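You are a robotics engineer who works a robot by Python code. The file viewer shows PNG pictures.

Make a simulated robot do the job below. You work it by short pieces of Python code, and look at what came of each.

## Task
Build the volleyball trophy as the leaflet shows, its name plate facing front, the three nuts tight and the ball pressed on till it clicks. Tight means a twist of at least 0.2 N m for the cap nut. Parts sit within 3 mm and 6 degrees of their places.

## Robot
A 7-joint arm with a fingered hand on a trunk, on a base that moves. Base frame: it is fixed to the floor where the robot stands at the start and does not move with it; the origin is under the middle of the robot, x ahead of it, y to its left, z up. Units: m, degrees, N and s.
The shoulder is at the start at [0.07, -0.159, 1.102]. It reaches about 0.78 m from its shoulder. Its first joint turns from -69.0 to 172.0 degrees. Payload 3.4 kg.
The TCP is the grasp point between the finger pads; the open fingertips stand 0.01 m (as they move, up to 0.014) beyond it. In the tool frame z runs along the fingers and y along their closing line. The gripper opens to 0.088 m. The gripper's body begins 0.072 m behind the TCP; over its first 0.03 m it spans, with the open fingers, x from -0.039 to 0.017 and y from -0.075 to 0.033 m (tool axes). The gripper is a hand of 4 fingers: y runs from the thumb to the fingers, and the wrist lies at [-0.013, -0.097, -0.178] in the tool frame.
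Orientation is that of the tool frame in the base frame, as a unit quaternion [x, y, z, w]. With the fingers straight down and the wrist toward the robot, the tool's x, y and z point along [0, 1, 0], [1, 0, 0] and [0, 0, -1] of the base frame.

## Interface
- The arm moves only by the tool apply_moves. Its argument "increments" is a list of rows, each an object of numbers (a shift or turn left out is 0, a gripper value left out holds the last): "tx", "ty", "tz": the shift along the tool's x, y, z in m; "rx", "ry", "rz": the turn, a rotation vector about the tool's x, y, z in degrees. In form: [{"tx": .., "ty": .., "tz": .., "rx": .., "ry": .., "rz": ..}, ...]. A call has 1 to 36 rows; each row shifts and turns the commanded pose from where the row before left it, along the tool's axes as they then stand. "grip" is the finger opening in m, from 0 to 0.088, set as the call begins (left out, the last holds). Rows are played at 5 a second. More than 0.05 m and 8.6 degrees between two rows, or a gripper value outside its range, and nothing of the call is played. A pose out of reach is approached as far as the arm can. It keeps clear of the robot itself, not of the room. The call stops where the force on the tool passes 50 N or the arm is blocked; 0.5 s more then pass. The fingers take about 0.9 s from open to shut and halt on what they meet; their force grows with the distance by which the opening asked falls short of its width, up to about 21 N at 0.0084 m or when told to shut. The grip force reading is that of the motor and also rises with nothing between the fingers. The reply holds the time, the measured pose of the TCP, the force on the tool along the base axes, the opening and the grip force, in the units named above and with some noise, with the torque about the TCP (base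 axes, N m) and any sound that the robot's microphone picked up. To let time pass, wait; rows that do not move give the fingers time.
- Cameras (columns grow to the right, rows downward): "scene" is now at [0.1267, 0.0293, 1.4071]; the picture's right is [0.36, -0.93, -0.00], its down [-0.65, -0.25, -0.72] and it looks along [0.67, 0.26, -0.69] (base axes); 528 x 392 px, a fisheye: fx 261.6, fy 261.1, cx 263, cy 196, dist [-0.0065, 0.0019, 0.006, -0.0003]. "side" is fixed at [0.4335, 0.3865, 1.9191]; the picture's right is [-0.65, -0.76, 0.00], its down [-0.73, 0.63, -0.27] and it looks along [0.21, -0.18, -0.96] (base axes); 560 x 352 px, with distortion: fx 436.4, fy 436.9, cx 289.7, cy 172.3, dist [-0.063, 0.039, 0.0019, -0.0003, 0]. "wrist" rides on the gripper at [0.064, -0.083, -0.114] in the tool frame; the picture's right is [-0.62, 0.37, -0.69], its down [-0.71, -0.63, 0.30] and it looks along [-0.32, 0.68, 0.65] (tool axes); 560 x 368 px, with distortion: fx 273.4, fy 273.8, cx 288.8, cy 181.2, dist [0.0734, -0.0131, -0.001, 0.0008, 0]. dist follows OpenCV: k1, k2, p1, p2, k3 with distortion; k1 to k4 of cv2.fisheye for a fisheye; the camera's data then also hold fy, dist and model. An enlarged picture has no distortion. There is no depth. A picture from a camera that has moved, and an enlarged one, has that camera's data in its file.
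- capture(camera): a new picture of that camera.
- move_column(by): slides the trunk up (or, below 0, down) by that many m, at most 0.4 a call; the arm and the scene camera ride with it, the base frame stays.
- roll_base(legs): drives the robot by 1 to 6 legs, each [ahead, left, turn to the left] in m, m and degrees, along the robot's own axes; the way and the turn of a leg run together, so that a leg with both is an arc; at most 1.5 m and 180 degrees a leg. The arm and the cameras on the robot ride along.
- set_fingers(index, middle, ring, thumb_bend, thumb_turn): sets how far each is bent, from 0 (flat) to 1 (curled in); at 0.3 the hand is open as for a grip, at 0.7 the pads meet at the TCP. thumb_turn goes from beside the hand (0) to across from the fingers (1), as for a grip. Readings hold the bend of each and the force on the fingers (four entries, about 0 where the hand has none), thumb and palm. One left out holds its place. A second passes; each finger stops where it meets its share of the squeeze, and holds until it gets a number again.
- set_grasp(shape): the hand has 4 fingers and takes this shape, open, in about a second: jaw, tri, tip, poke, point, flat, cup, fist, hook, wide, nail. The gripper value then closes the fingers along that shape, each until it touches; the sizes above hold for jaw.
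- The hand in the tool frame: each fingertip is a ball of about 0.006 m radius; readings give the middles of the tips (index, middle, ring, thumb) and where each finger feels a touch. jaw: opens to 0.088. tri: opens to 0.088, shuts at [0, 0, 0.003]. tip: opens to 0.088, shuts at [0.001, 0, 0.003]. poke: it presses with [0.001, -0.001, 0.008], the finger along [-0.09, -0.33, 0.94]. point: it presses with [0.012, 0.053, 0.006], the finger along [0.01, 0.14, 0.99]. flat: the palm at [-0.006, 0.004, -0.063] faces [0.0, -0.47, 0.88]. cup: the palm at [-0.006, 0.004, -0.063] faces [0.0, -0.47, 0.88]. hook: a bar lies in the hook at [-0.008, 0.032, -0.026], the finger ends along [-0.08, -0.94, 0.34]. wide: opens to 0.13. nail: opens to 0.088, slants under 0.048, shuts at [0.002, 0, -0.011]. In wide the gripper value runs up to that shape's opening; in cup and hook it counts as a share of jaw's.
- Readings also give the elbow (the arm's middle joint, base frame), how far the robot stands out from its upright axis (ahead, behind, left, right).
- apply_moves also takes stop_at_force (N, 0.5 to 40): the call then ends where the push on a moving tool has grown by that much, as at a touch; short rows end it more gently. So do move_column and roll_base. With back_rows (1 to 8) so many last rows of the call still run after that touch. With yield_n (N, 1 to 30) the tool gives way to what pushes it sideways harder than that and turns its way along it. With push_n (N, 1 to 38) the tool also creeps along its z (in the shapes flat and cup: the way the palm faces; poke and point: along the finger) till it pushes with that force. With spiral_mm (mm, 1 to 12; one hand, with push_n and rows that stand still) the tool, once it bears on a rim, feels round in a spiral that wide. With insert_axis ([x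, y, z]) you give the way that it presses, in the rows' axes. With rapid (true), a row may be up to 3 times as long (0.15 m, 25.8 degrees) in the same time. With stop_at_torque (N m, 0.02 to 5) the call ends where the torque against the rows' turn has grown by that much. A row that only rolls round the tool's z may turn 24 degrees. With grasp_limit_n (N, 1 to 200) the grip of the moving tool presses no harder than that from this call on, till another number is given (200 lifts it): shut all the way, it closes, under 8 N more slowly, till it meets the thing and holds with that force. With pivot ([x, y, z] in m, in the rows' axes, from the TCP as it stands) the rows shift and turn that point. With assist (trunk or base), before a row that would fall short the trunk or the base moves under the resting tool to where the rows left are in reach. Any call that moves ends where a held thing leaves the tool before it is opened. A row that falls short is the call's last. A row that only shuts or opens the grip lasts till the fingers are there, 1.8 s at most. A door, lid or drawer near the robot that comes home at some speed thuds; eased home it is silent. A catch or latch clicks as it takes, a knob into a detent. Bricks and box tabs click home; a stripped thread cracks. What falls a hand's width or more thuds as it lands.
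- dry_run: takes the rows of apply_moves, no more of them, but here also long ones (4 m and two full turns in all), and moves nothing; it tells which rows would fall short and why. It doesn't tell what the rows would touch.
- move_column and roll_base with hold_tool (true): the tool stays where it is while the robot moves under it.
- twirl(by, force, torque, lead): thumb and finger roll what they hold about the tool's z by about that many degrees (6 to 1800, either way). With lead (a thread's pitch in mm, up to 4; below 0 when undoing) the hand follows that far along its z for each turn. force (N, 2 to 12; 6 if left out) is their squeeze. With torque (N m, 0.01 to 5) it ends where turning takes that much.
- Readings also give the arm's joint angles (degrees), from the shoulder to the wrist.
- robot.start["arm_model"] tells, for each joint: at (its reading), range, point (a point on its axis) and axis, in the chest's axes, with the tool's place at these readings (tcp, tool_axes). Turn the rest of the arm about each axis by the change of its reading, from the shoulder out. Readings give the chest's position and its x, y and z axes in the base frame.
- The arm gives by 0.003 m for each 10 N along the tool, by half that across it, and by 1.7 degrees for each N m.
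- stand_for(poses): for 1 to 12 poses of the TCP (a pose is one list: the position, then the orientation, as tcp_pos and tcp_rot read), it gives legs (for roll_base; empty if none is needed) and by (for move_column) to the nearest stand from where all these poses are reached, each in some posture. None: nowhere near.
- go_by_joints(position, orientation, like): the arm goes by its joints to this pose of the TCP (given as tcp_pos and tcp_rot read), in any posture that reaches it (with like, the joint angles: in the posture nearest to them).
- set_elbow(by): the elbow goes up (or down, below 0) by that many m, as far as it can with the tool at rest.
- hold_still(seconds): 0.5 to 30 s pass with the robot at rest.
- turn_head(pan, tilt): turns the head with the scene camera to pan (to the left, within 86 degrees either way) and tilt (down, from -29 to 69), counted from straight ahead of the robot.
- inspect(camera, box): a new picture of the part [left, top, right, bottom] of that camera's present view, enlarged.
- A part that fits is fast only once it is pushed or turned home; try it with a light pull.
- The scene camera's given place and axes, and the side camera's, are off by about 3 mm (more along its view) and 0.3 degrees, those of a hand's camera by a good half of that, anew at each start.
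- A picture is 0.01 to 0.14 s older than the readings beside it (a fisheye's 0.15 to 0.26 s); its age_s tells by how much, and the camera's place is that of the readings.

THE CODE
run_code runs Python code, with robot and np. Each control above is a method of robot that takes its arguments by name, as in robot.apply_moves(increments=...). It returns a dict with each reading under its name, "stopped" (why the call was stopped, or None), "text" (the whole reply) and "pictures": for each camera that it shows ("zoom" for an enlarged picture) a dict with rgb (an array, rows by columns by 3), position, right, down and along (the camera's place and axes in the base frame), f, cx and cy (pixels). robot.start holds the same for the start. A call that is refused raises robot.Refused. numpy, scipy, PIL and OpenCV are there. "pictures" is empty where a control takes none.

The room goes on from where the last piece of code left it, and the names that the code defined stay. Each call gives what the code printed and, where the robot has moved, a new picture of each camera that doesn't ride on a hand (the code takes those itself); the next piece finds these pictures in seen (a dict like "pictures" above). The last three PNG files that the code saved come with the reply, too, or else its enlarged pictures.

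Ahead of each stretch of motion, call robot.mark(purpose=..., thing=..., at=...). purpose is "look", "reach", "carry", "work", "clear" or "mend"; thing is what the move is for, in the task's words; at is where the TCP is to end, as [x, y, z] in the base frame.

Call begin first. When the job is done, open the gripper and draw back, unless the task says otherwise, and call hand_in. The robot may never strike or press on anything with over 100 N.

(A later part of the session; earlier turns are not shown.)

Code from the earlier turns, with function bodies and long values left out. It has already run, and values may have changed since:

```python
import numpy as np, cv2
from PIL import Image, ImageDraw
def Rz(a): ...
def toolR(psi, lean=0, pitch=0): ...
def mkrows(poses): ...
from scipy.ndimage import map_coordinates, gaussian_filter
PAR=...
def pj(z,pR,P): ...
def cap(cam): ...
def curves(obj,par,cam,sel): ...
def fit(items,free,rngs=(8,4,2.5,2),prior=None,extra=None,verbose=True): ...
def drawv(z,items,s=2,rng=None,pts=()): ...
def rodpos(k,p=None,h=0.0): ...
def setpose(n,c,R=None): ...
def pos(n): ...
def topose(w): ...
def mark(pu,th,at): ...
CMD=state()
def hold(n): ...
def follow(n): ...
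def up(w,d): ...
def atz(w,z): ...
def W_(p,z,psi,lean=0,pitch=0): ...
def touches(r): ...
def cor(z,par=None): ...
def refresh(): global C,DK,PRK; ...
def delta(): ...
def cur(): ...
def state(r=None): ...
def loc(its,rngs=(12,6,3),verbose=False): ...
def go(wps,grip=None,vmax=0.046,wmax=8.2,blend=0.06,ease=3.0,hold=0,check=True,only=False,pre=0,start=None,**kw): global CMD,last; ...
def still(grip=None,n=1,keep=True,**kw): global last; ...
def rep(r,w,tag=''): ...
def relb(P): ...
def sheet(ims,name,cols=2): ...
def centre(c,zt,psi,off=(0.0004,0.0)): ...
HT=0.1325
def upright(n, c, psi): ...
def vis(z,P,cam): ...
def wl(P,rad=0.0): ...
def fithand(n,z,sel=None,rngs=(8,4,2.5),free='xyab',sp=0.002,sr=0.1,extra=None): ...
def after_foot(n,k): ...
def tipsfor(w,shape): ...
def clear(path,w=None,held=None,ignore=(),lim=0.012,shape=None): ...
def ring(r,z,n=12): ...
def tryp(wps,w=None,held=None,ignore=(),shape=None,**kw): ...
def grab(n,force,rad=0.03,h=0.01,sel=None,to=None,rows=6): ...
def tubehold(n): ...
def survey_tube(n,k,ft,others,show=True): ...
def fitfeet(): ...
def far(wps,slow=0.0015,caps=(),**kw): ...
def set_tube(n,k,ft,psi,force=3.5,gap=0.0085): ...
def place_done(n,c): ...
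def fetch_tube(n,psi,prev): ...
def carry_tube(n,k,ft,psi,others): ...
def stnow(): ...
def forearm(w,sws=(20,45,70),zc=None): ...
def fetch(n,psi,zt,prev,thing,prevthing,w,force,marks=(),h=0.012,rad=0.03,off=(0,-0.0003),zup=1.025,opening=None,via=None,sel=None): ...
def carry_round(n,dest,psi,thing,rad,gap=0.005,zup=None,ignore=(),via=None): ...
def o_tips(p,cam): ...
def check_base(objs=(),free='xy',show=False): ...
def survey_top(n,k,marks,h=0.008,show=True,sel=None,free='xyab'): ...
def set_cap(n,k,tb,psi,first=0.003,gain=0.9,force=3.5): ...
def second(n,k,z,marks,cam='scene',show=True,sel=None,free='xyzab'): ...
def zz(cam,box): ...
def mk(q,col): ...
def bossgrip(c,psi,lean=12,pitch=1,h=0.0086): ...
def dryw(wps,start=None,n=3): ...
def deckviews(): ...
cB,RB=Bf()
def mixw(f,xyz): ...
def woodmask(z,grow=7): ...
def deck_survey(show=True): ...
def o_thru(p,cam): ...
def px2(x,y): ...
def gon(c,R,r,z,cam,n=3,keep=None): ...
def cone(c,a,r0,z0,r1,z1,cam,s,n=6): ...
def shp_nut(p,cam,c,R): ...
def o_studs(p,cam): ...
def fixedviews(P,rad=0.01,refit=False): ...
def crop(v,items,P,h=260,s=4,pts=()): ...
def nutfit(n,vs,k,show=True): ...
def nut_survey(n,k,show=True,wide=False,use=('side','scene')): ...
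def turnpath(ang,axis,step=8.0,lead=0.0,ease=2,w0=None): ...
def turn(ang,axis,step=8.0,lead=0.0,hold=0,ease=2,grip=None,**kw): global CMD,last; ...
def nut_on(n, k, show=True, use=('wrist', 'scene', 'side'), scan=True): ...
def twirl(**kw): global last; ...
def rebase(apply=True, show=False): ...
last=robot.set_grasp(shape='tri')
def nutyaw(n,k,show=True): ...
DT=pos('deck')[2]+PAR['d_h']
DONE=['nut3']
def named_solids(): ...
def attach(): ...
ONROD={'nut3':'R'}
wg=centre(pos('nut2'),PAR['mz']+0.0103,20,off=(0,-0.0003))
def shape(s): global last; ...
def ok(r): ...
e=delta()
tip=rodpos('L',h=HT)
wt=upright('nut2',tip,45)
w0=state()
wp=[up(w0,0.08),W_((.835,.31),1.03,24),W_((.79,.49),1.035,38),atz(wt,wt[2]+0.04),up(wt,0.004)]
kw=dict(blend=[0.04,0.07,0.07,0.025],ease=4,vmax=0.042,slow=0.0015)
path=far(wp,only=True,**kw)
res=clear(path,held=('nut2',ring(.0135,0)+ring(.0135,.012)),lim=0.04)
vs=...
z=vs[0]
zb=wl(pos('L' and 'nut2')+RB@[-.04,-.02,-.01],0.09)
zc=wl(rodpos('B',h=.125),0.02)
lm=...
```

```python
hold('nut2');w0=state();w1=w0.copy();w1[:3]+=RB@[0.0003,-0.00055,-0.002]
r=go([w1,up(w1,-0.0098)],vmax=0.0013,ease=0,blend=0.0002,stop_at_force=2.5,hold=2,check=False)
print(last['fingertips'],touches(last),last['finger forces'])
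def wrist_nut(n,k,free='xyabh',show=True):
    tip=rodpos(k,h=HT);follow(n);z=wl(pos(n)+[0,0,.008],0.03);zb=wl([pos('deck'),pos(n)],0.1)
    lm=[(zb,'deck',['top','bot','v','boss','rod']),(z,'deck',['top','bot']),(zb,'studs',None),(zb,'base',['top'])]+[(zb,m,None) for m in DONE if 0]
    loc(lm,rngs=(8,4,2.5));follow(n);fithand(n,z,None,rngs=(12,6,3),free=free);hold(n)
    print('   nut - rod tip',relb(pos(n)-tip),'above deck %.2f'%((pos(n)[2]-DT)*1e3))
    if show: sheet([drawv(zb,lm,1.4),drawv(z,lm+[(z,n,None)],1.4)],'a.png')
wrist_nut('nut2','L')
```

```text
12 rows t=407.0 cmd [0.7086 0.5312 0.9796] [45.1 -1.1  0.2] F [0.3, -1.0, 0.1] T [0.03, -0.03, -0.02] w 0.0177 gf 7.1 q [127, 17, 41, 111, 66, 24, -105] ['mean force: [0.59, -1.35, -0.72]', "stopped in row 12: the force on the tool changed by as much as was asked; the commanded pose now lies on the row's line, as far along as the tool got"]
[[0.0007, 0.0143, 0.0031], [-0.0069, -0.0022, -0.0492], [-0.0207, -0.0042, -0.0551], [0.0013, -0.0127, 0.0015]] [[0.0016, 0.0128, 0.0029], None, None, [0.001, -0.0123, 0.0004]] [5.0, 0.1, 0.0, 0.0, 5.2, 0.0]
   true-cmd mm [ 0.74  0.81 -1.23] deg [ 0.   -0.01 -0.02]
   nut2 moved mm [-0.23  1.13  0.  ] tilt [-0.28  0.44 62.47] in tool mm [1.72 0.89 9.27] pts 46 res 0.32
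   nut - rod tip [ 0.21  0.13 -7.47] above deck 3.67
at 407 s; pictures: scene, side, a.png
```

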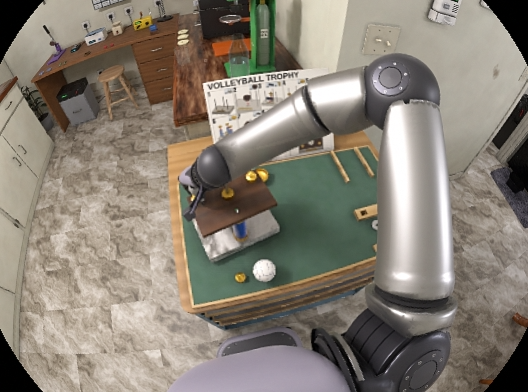

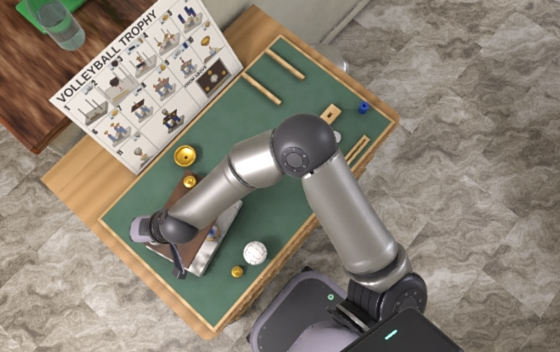

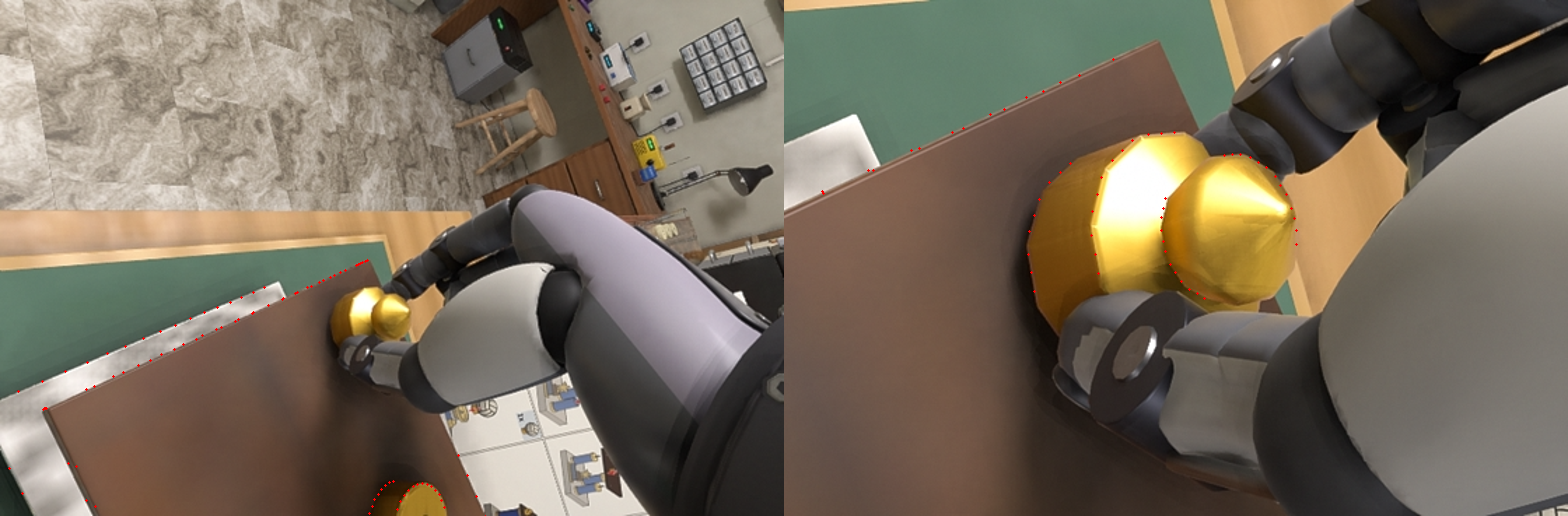

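```python
w0=state();w1=w0.copy();w1[:3]+=toolR(45)@[0.0012,0.0005,0];w1[4:]=0
mark('work','second cap nut',up(w1,-0.003))
r=go([w1],ease=0,check=False)
setpose('nut2',np.r_[rodpos('L')[:2],pos('nut2')[2]],np.eye(3));ONROD['nut2']='L'
r=twirl(by=720,force=6,torque=0.06,lead=0.8)
def nut_h(n,k,show=True):
    # height and yaw of a nut on its rod from the hand camera (fingers open)
    z=wl(pos(n)+[0,0,.012],0.03);zb=wl([pos('deck'),pos(n)],0.1)
    lm=[(zb,'deck',['top','bot','v','boss','rod']),(z,'deck',['top','bot']),(zb,'studs',None),(zb,'base',['top'])]
    loc(lm,rngs=(8,4,2.5));pR=cor(z);im=cv2.GaussianBlur(z['rgb'],(0,0),1).astype(float);g=cv2.GaussianBlur(np.sqrt(np.linalg.norm(np.stack(np.gradient(im,axis=(0,1))),axis=(0,3))),(0,0),1.2);best=[]
    for h in range(0,30,3):
        PAR[n+'h']=np.radians(h);P,T=curves(n,PAR,pR[0],None);P=P[(np.linalg.norm(T,axis=1)>.5)&vis(z,P,pR[0])]
        for dz in np.arange(-.0045,.002,.0003):
            u=pj(z,pR,P+[0,0,dz])
            for dy in (-4,-2,0,2,4): best.append((-map_coordinates(g,[u[:,1]+dy,u[:,0]],order=1,mode='nearest').mean(),h,dz))
    _,h,dz=min(best);PAR[n+'h']=np.radians(h);PAR[n+'z']+=dz;rp=rodpos(k)
    fit(lm+[(z,n,None)],[n+q for q in 'xyzh']+list(PRK),rngs=(4,2.5,2),prior={**PRK,n+'x':(rp[0],0.0001),n+'y':(rp[1],0.0001)},verbose=False);p,R=cur()
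    print('   %s off rod'%n,relb(pos(n)-rp)[:2],'above deck %.2f'%((pos(n)[2]-DT)*1e3),'yaw %.1f'%(np.degrees(PAR[n+'h'])%30),'in tool',np.round(R.T@(pos(n)-p)*1e3,2))
    if show: sheet([drawv(zb,lm,1.4),drawv(z,lm+[(z,n,None)],1.4)],'a.png')
nut_h('nut2','L')
```

```text
1 rows t=407.6 cmd [0.7081 0.5325 0.9796] [45.1 -0.   0. ] F [0.0, -1.8, -0.5] T [-0.01, -0.04, 0.0] w 0.0176 gf 7.0 q [127, 17, 41, 111, 67, 24, -106] []
twirl t=443.6 cmd [0.708  0.5324 0.9776] [45.1  0.  -0. ] F [-0.9, 0.2, 0.5] T [0.0, 0.0, 0.02] w 0.0239 gf 0.1 q [126, 17, 41, 111, 67, 24, -105] ['fingers rolled: 719.0', 'strokes: 18']
   took 36.0 s, cmd change [-0.03 -0.03 -2.   -0.    0.01 -0.02] [[0.0048, 0.0179, 0.003], [-0.0067, -0.0034, -0.0431], [-0.0212, -0.0048, -0.0497], [-0.0043, -0.0175, 0.0025]]
   true-cmd mm [0.7  1.1  0.04] deg [-0.03 -0.02 -0.01]
   nut2 off rod [0.01 0.05] above deck 1.85 yaw 0.1 in tool [ 0.07  0.02 10.49]
at 444 s; pictures: scene, side, a.png
```

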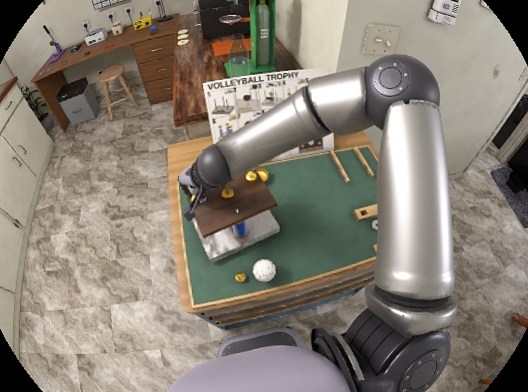

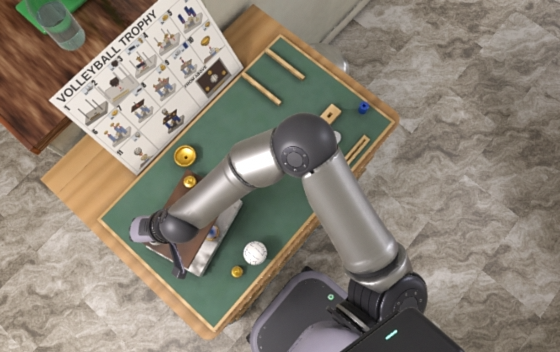

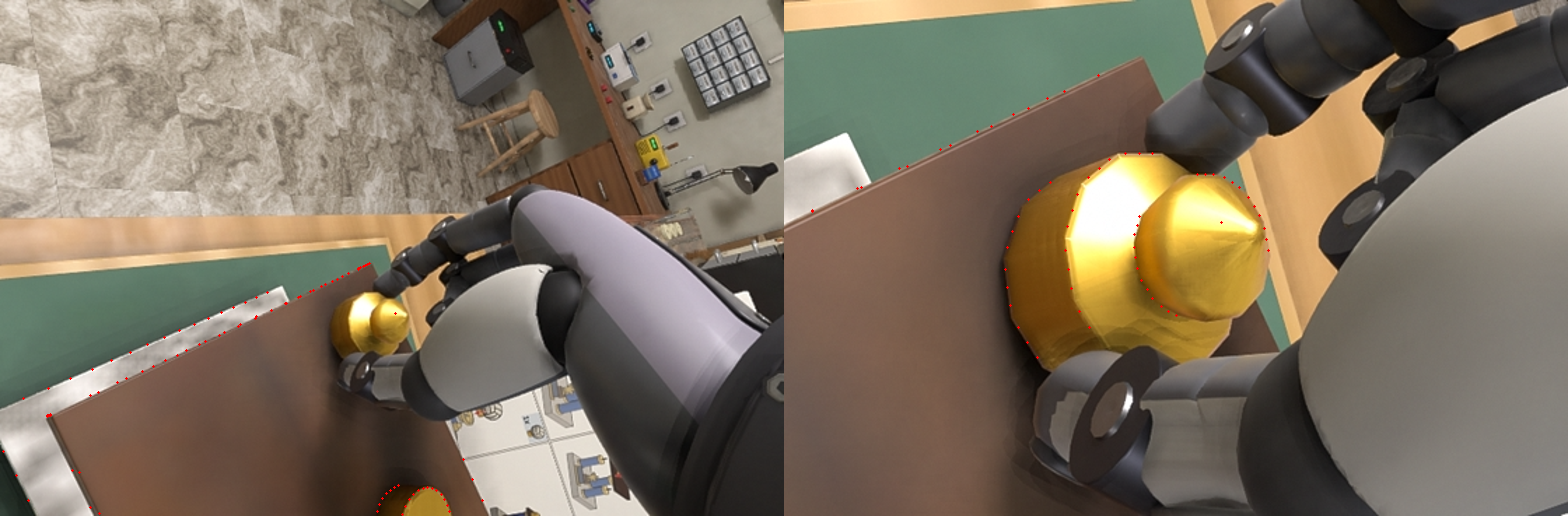

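```python
r=twirl(by=900,force=8,torque=0.1,lead=0.8)
nut_h('nut2','L')
```

```text
twirl t=491.7 cmd [0.7085 0.5332 0.9756] [12.1  0.7  0.1] F [-0.2, -0.4, 0.2] T [-0.01, -0.02, -0.02] w 0.031 gf 0.0 q [124, 11, 46, 112, 66, 48, -71] ['mean force: [0.21, 0.29, -0.28]', 'fingers rolled: 593.0', 'strokes: 17', 'stopped: the twist at the wrist rose to the torque asked for']
   took 48.1 s, cmd change [  0.46   0.74  -2.04 -33.     0.7    0.1 ] [[0.0002, 0.0212, 0.0034], [-0.009, -0.0049, -0.0403], [-0.021, -0.0061, -0.0466], [0.0004, -0.0226, 0.0022]]
   true-cmd mm [ 0.26  1.13 -0.45] deg [-0.02 -0.02 -0.04]
   nut2 off rod [-0.    0.03] above deck 0.10 yaw 20.7 in tool [-0.76 -0.26  9.43]
at 492 s; pictures: scene, side, a.png
```

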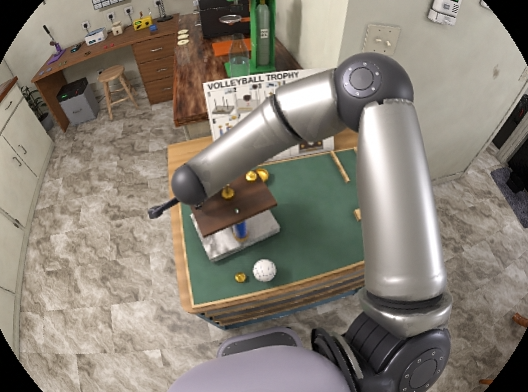

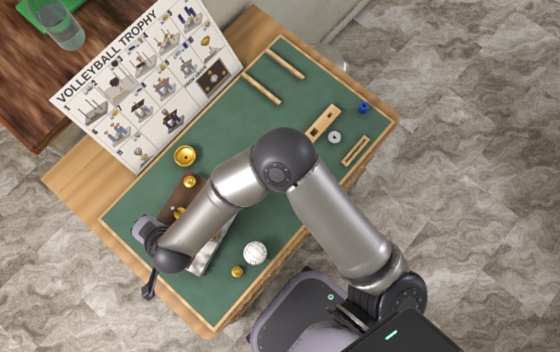

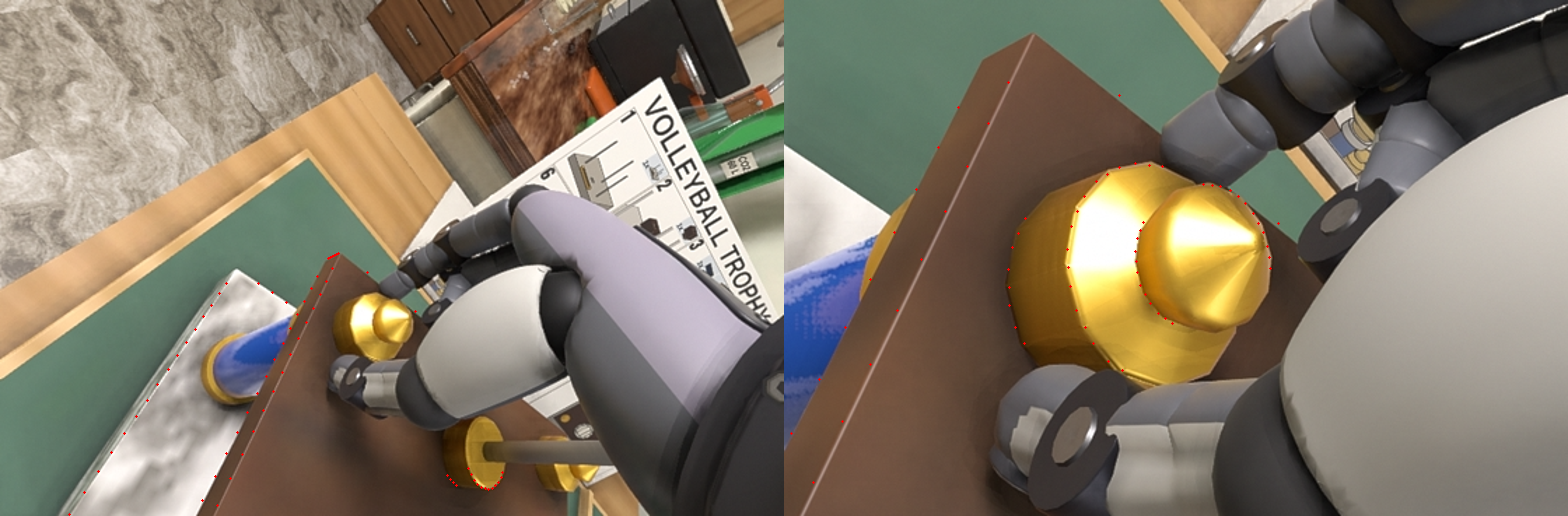

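```python
def to_tri(n,k,psi,thing,psi_up=None):
    setpose(n,np.r_[rodpos(k)[:2],DT],Rz(np.degrees(PAR[n+'h'])))
    w0=state();wg=centre(pos(n),DT+0.0112,psi,off=(0.0016,-0.001));a=atz(w0,DT+0.048);a[4:]=0
    if psi_up is not None: a[3]=psi_up
    mark('reach',thing,wg)
    ok(go([up(w0,0.015),a],vmax=0.016,ease=2,blend=0.01))
    shape('tri')
    b=up(wg,0.022);ok(far([b,wg],grip=0.042,slow=0.003,vmax=0.012,blend=0.012,ease=2,hold=1))
    nut_h(n,k)
to_tri('nut2','L',1,'second cap nut')
```

```text
5 rows t=493.1 cmd [0.7086 0.5333 1.0136] [12.1  0.   0. ] F [0.7, 0.4, 0.5] T [0.01, 0.01, 0.01] w 0.031 gf 0.1 q [129, 12, 48, 112, 74, 49, -78] []
tri t=494.0 cmd [0.7085 0.5332 1.0136] [12.1  0.   0. ] F [0.2, -0.6, -0.1] T [0.02, -0.02, 0.02] w 0.0787 gf 0.1 q [129, 12, 48, 112, 74, 49, -78] []
7 rows t=497.0 cmd [0.7091 0.5317 0.9776] [ 1. -0. -0.] F [0.6, -1.0, -0.6] T [0.01, -0.02, 0.0] w 0.0419 gf 0.1 q [125, 6, 47, 109, 73, 55, -65] []
   true-cmd mm [ 0.43  1.98 -0.86] deg [-0.01 -0.   -0.01]
   nut2 off rod [0.   0.04] above deck -0.20 yaw 4.9 in tool [ 0.34 -0.8  10.78]
at 497 s; pictures: scene, side, a.png
```

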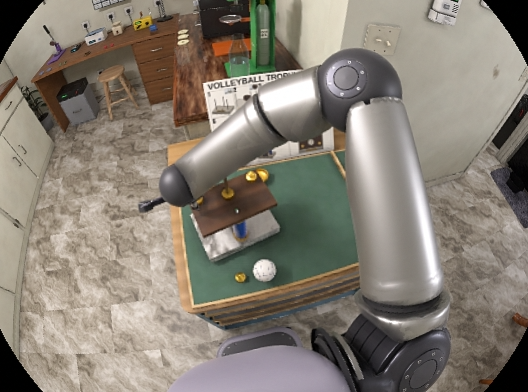

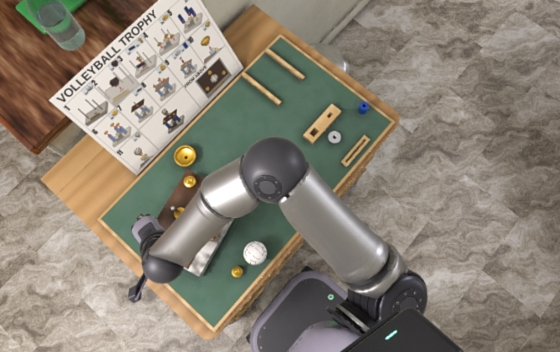

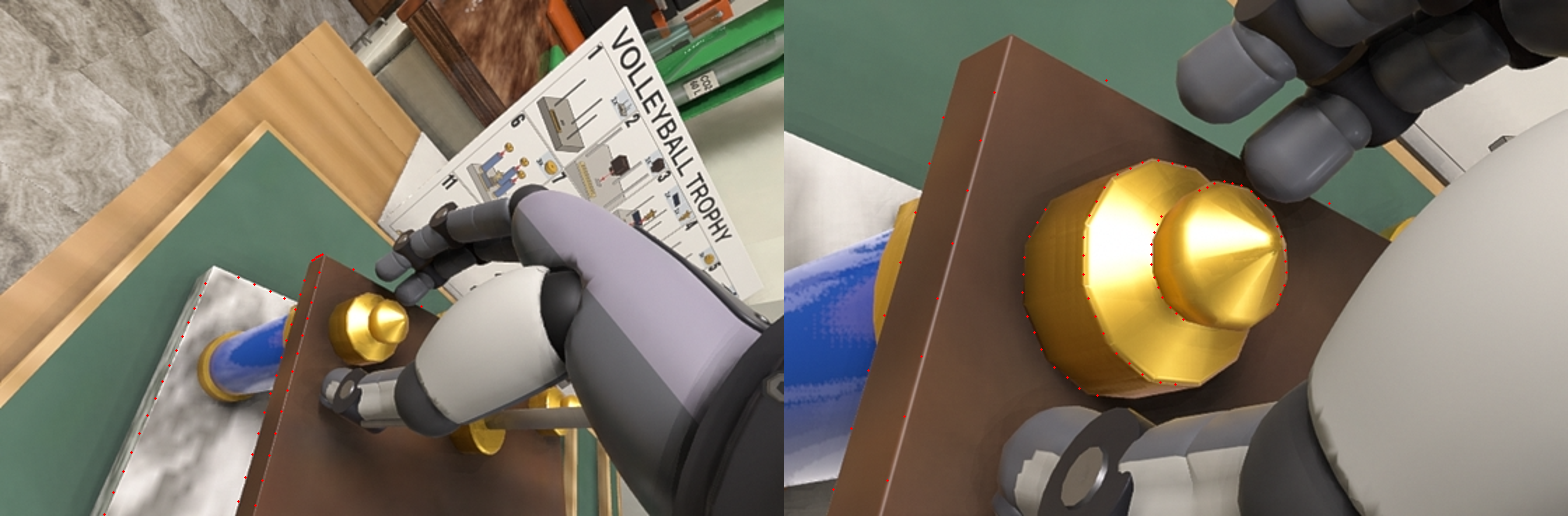

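```python
def tighten(n,k,thing,ang=70,tq=0.25,dx=0.0016):
    p,R=cur();t=R.T@(pos(n)-p);w1=state();w1[:3]+=R@[t[0]-dx,0,0]
    mark('work',thing,w1);e=delta()
    r=go([w1],grip=0,grasp_limit_n=200,ease=0,hold=5,check=False)
    for i in range(6): PAR[DK+str(i)]=float(e[i])
    print('  ',last['fingertips'],touches(last),last['finger forces'])
    r=turn(ang,rodpos(k),step=3.5,ease=1,stop_at_torque=tq,hold=1);print('  ',touches(last))
tighten('nut2','L','second cap nut',ang=60)
nutyaw('nut2','L')
```

```text
6 rows t=499.2 cmd [0.7091 0.5305 0.9776] [ 1. -0. -0.] F [-0.2, -0.5, 0.6] T [0.03, -0.01, 0.08] w 0.0174 gf 21.1 q [125, 7, 46, 109, 73, 54, -65] ['mean force: [0.06, -0.25, -0.01]']
   [[0.0067, 0.0151, 0.0036], [-0.0092, 0.0131, 0.0031], [-0.0208, -0.0064, -0.0543], [-0.0006, -0.0176, 0.0018]] [[0.0054, 0.0122, 0.0018], [-0.0066, 0.0097, 0.0036], None, [0.0002, -0.0127, 0.0012]] [9.4, 9.0, 0.0, 0.1, 19.5, 0.0]
20 rows t=504.6 cmd [0.7078 0.5314 0.9776] [-59.   0.  -0.] F [-5.8, -1.7, 6.5] T [-0.11, -0.05, -0.07] w 0.0082 gf 21.4 q [117, -8, 50, 84, 105, 86, -34] []
   turned 60.0 sank 0.00 [[0.0057, 0.0131, 0.0036], [-0.0089, -0.0027, -0.002], [-0.0212, -0.0037, -0.0549], [-0.0007, -0.0091, 0.0014]] [14.8, 0.0, 0.1, 0.0, 17.7, 0.0]
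   [[0.0071, 0.0105, 0.0072], None, None, [0.0013, -0.0098, 0.0059]]
   yaw 16.3 (10, -36, -20) true-cmd [-4.51 -1.75  3.97 -0.06 -0.07  0.35] in tool [ 6.67 -0.53 16.42]
at 505 s; pictures: scene, side, a.png
```

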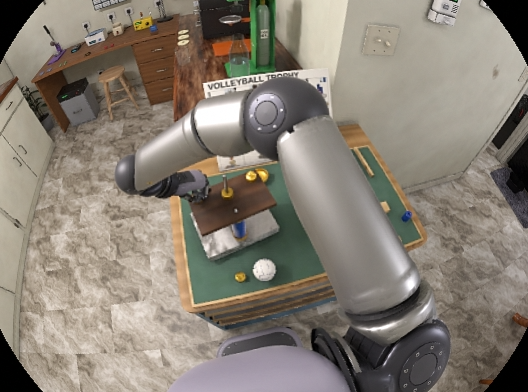

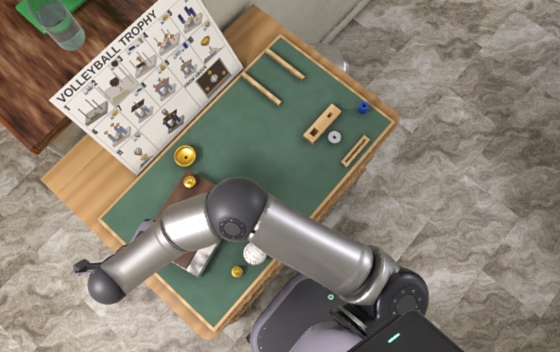

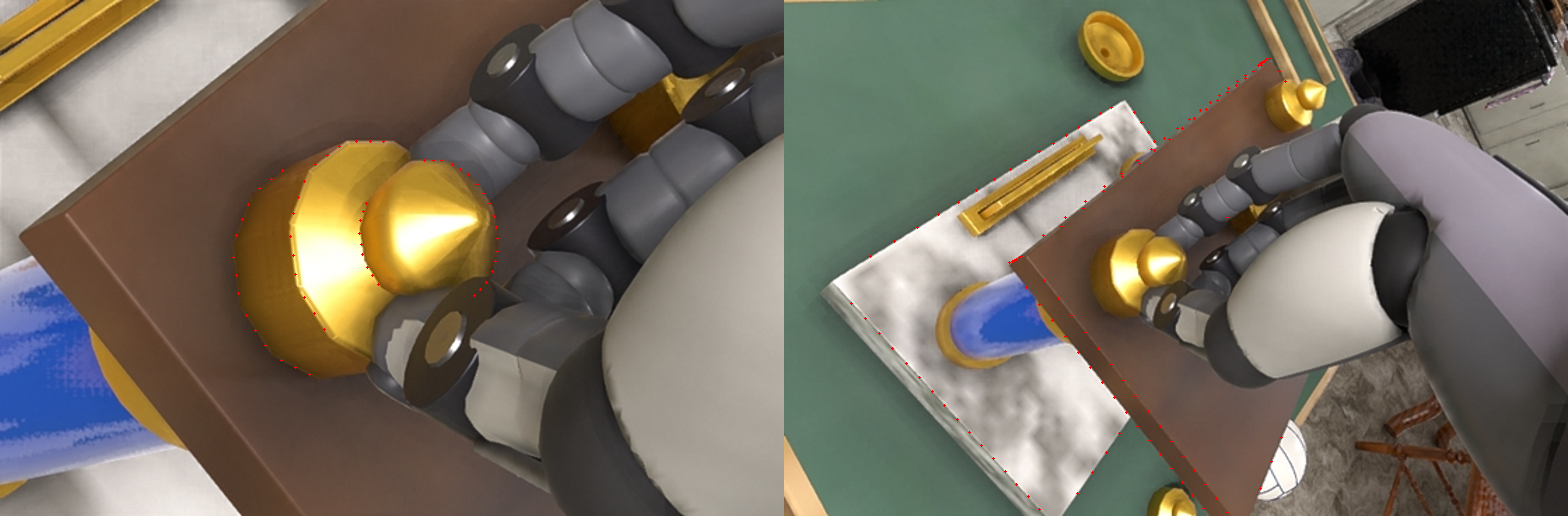

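```python
refresh()
wg=centre(pos('nut2'),DT+0.0098,C[3]+0,off=(0.0003,-0.001))
mark('mend','second cap nut',wg)
ok(go([wg],start=C+np.r_[0.0005,0.0012,-0.0008,0,0,0],grip=0.040,pre=2,ease=0,hold=2,vmax=0.002))
rebase(True);attach()
nut_h('nut2','L');print(last['fingertips'],last['finger forces'])
```

```text
5 rows t=507.5 cmd [0.7084 0.5314 0.9756] [-59.  -0.  -0.] F [-0.4, -0.3, 0.1] T [0.04, 0.0, 0.03] w 0.0412 gf 0.1 q [117, -8, 50, 83, 104, 85, -35] ['mean force: [0.04, 0.07, -0.17]']
   base moved [ 1.32  1.77 -0.73] deck moved [ 0.76  1.47 -1.11]
   true-cmd mm [0.94 0.11 0.09] deg [-0.01  0.01 -0.03]
   nut2 off rod [ 0.03 -0.01] above deck 0.07 yaw 15.9 in tool [ 3.66 -2.43 10.29]
[[0.0075, 0.0253, 0.0034], [-0.007, 0.0263, 0.0028], [-0.0207, -0.0064, -0.0471], [0.0004, -0.0274, 0.0022]] [0.0, 0.1, 0.0, 0.0, 0.1, 0.1]
at 508 s; pictures: scene, side, a.png
```

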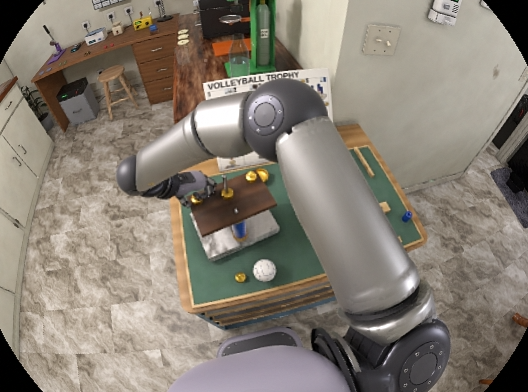

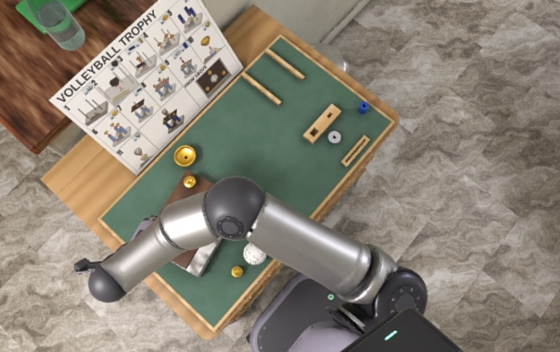

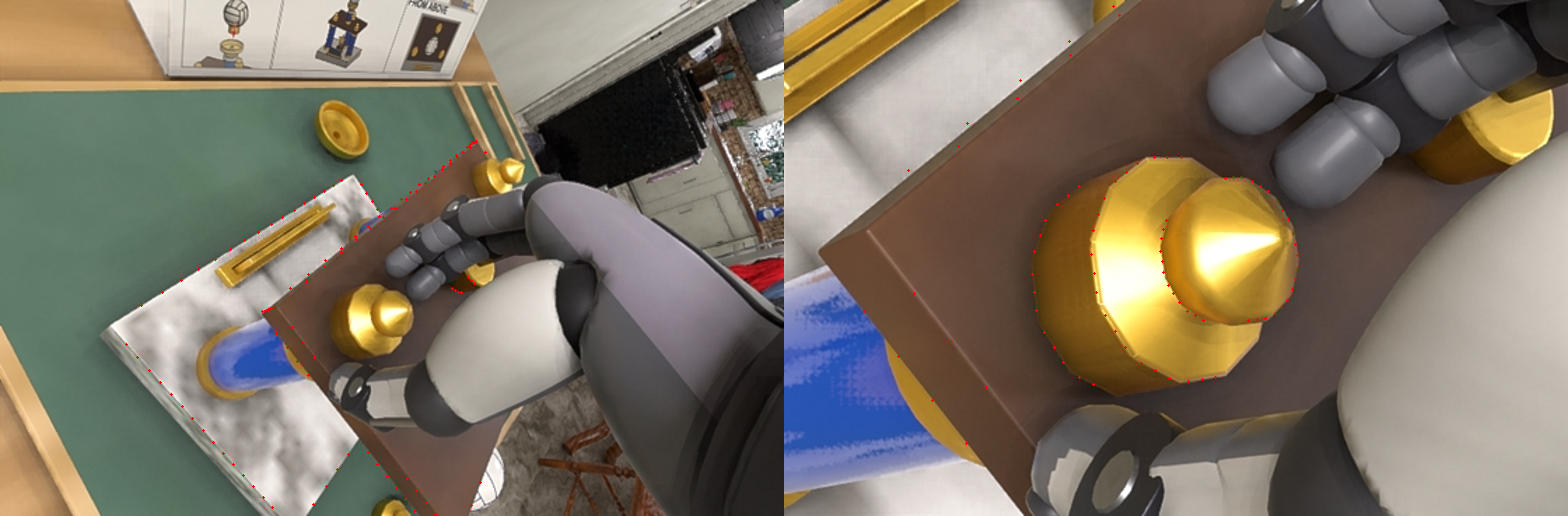

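```python
def centre_on(n,want=(0.0005,-0.001,0.0096),gain=1.0):
    p,R=cur();t=R.T@(pos(n)-p);w1=state();w1[:3]+=gain*R@(t-want);return w1
def nut_in_tool(n):
    # where the fixed nut is seen from the hand (no landmarks): shifts the hand estimate
    z=wl(pos(n)+[0,0,.012],0.034);im=cv2.GaussianBlur(z['rgb'],(0,0),1).astype(float);g=cv2.GaussianBlur(np.sqrt(np.linalg.norm(np.stack(np.gradient(im,axis=(0,1))),axis=(0,3))),(0,0),1.3)
    best=[];pR=cor(z);D=np.arange(-30,31,2)
    for h in range(0,30,3):
        PAR[n+'h']=np.radians(h);P,T=curves(n,PAR,pR[0],None);P=P[(np.linalg.norm(T,axis=1)>.5)&vis(z,P,pR[0])];u=pj(z,pR,P)
        S=map_coordinates(g,[u[:,1][None,None]+D[None,:,None]+0*D[:,None,None],u[:,0][None,None]+D[:,None,None]+0*D[None,:,None]],order=1,mode='nearest').mean(2);i,j=np.unravel_index(S.argmax(),S.shape);best.append((-S[i,j],h,D[i],D[j]))
    _,h,dx,dy=min(best);PAR[n+'h']=np.radians(h);d=-(pR[1][:,0]*dx+pR[1][:,1]*dy)*np.linalg.norm(pos(n)-pR[0])/z['f']
    for i in range(3): PAR[DK+str(i)]+=d[i]
    zb=wl([pos('deck'),pos(n)],0.1);lm=[(zb,'deck',['top','bot','v']),(zb,'base',['top'])]
    fit([(z,n,None)],list(PRK)+[n+'h'],rngs=(4,2.5),prior=PRK,verbose=False)
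    pr={q:(v[0],v[1]*3) for q,v in PRK.items()};fit([(z,n,None)]+lm,list(PRK)+[n+'h'],rngs=(3,2),prior=pr,verbose=False)
    p,R=cur();t=R.T@(pos(n)-p);print('   yaw %.1f'%(np.degrees(PAR[n+'h'])%30),'in tool',np.round(t*1e3,2),'true-cmd',np.round(delta()[:3]*1e3,2));return z,t
def twist(n,k,ang,tq,gain=0.0,step=3.0):
    global last,CMD
    w0=state();path=turnpath(ang,pos(n),step,0,1);d=(centre_on(n,gain=gain)-w0)[:3];path[:,:3]+=np.minimum(1,np.arange(len(path))/2.)[:,None]*d
    rows=mkrows([topose(w) for w in path])+[dict(tx=0.)];c0=C.copy()
    r=robot.apply_moves(increments=rows,stop_at_torque=tq);last=r;CMD=path[-1];refresh();rep(r,C,'twist');print('  ',last['fingertips'],last['finger forces']);return nut_in_tool(n)
w1=centre_on('nut2');mark('work','second cap nut',w1)
ok(go([w1],grip=0.036,ease=0,vmax=0.002,hold=1,check=False))
z,t=nut_in_tool('nut2')
r=still(grip=0,grasp_limit_n=200);print(last['fingertips'],touches(last),last['finger forces'])
z,t=nut_in_tool('nut2')
z,t=twist('nut2','L',15,0.26,gain=0.5)
drawv(z,[(z,'nut2',None)],2).save('a.png')
```

```text
3 rows t=508.4 cmd [0.7106 0.5342 0.9756] [-59.  -0.   0.] F [-0.6, -0.2, -0.2] T [0.02, -0.03, 0.0] w 0.0357 gf 0.0 q [116, -8, 50, 82, 104, 85, -35] []
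   yaw 15.6 in tool [ 0.93 -0.86  8.67] true-cmd [ 0.1   0.02 -1.5 ]
still t=510.1 cmd [0.7105 0.5342 0.9756] [-59.  -0.   0.] F [-0.5, 0.0, 0.3] T [0.02, 0.01, 0.02] w 0.0162 gf 21.0 q [116, -8, 50, 82, 104, 85, -35] ['mean force: [-0.24, -0.11, 0.09]']
[[0.007, 0.0146, 0.0037], [-0.0078, 0.0126, 0.0029], [-0.0216, -0.0055, -0.0524], [-0.0007, -0.0171, 0.0018]] [[0.0061, 0.0102, 0.003], [-0.0053, 0.0092, 0.0032], None, [0.0004, -0.0137, 0.0018]] [9.4, 9.9, 0.0, 0.0, 18.5, 0.0]
   yaw 15.6 in tool [ 0.92 -0.67  8.79] true-cmd [ 0.03  0.16 -1.38]
twist t=512.0 cmd [0.7108 0.5342 0.9756] [-73.9  -0.1  -0. ] F [-0.1, 0.4, 0.4] T [-0.09, -0.01, 0.22] w 0.0166 gf 21.3 q [113, -10, 50, 73, 111, 91, -28] []
   [[0.0069, 0.0127, 0.0024], [-0.0077, 0.0141, 0.0031], [-0.0215, -0.0044, -0.0542], [-0.0009, -0.0168, 0.0018]] [9.7, 11.3, 0.1, 0.1, 18.3, 0.0]
   yaw 10.6 in tool [-0.54 -0.82  8.46] true-cmd [ 1.    0.55 -1.72]
at 512 s; pictures: scene, side, a.png
```

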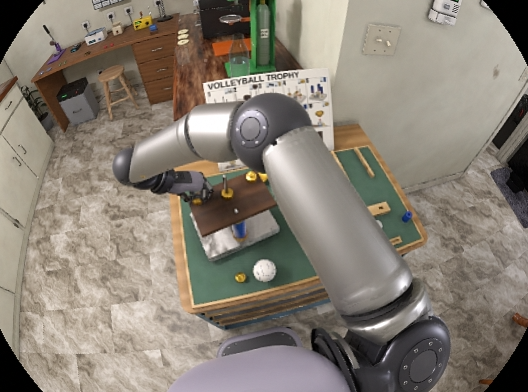

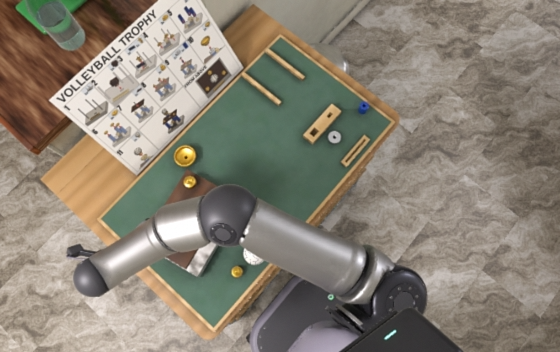

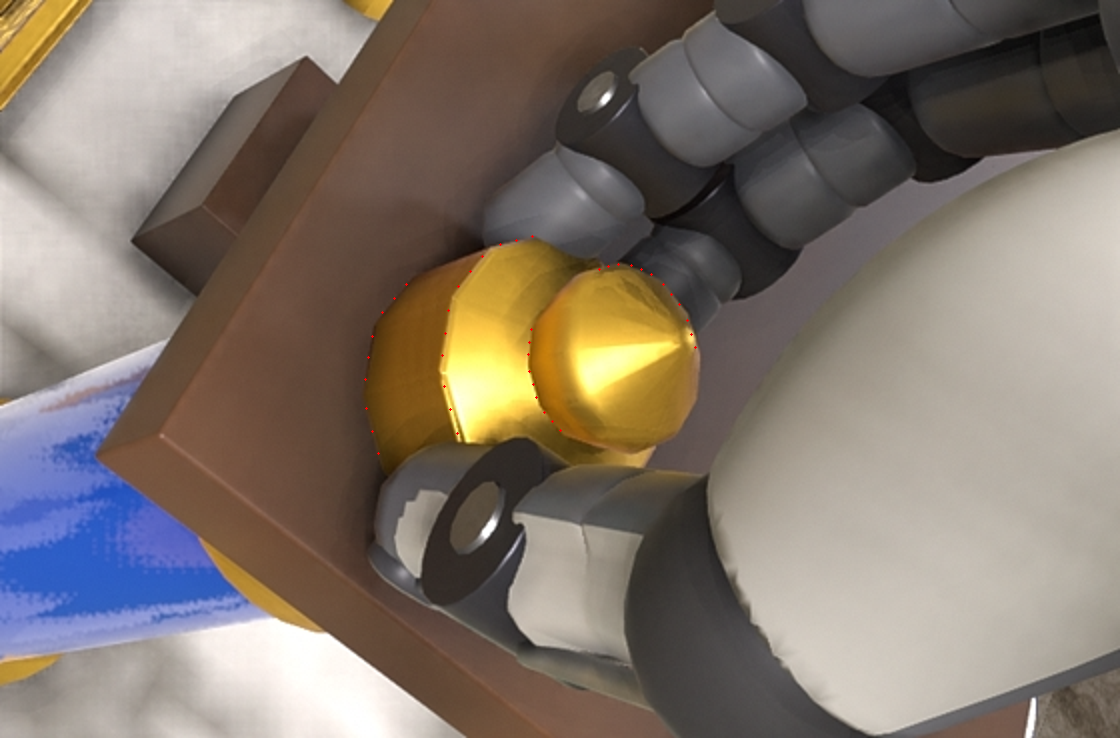

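```python
z,t=twist('nut2','L',14,0.08,gain=0.4,step=2.5);print(touches(last))
drawv(z,[(z,'nut2',None)],2).save('a.png')
```

```text
twist t=515.3 cmd [0.7105 0.534  0.9756] [-87.9  -0.1   0. ] F [3.2, -0.3, 0.4] T [-0.07, -0.01, 0.23] w 0.0165 gf 21.2 q [110, -12, 50, 64, 116, 97, -22] []
   [[0.0073, 0.0121, 0.003], [-0.0077, 0.0141, 0.0031], [-0.0215, -0.0044, -0.0542], [0.0005, -0.0172, 0.002]] [9.3, 11.6, 0.0, 0.0, 18.2, 0.0]
   yaw 1.3 in tool [-1.28 -1.14  8.51] true-cmd [ 1.9   0.36 -1.67]
[[0.0053, 0.0103, 0.0018], [-0.0074, 0.0114, 0.0022], None, [0.0018, -0.0141, 0.001]]
at 515 s; pictures: scene, side, a.png
```

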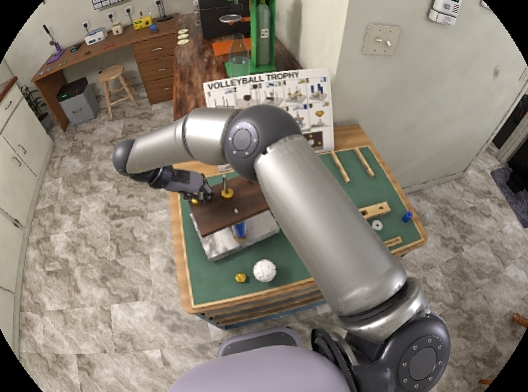

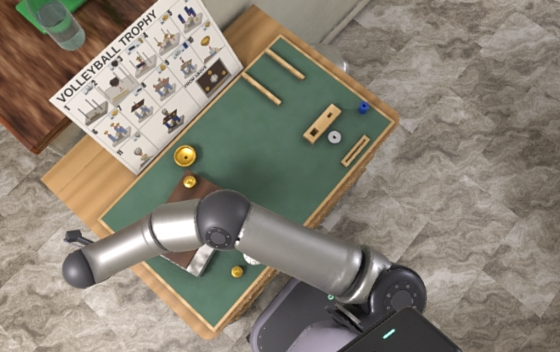

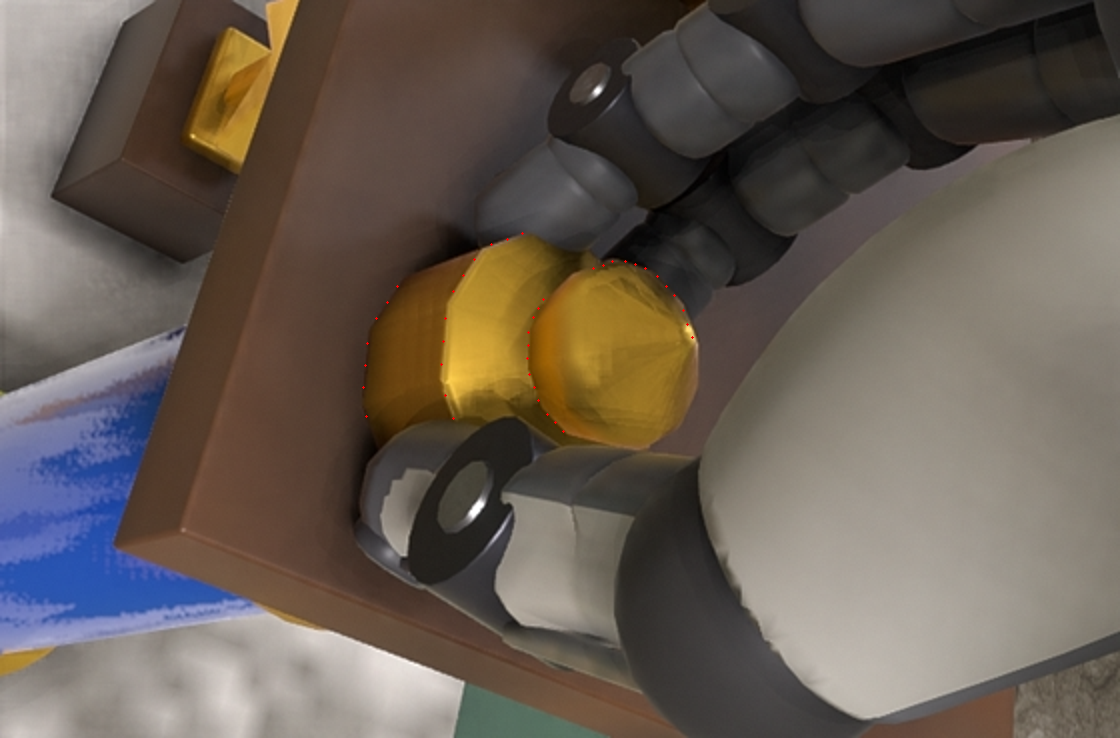

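```python
z,t=twist('nut2','L',16,0.08,gain=0.5,step=2.5);print(touches(last))
drawv(z,[(z,'nut2',None)],2).save('a.png')
```

```text
twist t=517.6 cmd [0.7093 0.5334 0.9766] [-104.    -0.1    0.1] F [4.8, -0.2, 0.2] T [-0.07, 0.0, 0.25] w 0.0159 gf 20.9 q [106, -13, 50, 55, 123, 103, -13] []
   [[0.0073, 0.0121, 0.003], [-0.0079, 0.0139, 0.0036], [-0.0215, -0.0044, -0.0542], [-0.0007, -0.0172, 0.001]] [10.9, 12.1, 0.0, 0.0, 19.5, 0.0]
   yaw 22.5 in tool [-1.95 -1.15  8.72] true-cmd [ 3.39  0.4  -2.46]
[[0.0052, 0.0102, 0.0022], [-0.0073, 0.0112, 0.0042], None, [-0.0011, -0.0137, 0.0003]]
at 518 s; pictures: scene, side, a.png
```

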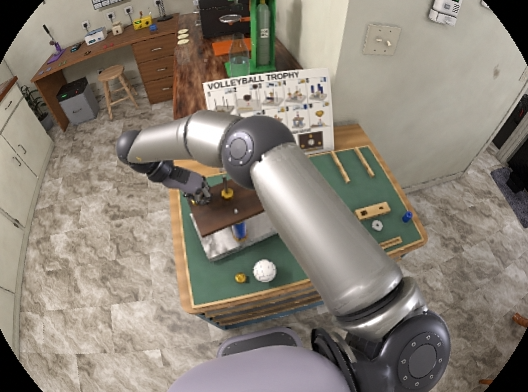

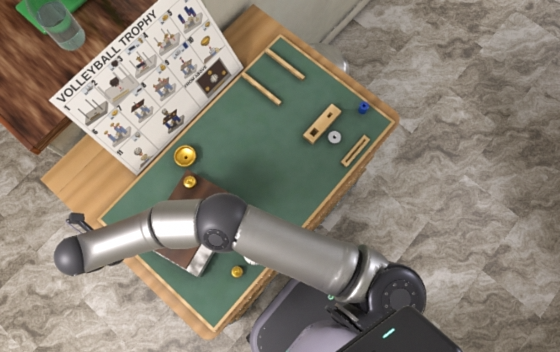

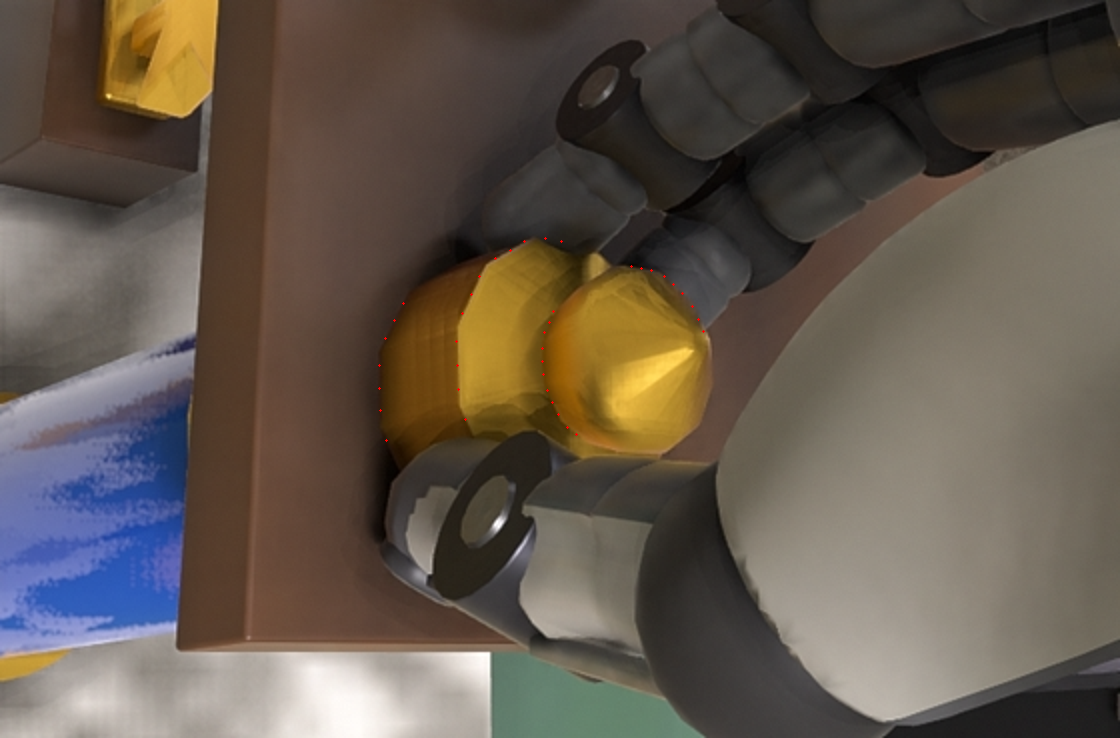

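```python
z,t=twist('nut2','L',11,0.08,gain=0.3,step=2.5);print(touches(last))
drawv(z,[(z,'nut2',None)],2).save('a.png')
```

```text
twist t=519.2 cmd [0.7084 0.5333 0.9766] [-115.    -0.2    0.1] F [6.4, -0.2, -2.3] T [-0.08, 0.01, 0.26] w 0.0159 gf 21.4 q [104, -14, 50, 50, 127, 105, -6] []
   [[0.008, 0.0119, 0.0032], [-0.0081, 0.0142, 0.0024], [-0.0215, -0.0044, -0.0542], [-0.0007, -0.0172, 0.001]] [15.1, 11.5, 0.1, 0.0, 20.6, 0.0]
   yaw 18.6 in tool [-1.42 -0.76  8.97] true-cmd [ 3.65  0.73 -2.21]
[[0.0054, 0.0103, 0.004], [-0.0062, 0.0114, 0.0041], None, [-0.0014, -0.0138, 0.0011]]
at 519 s; pictures: scene, side, a.png
```

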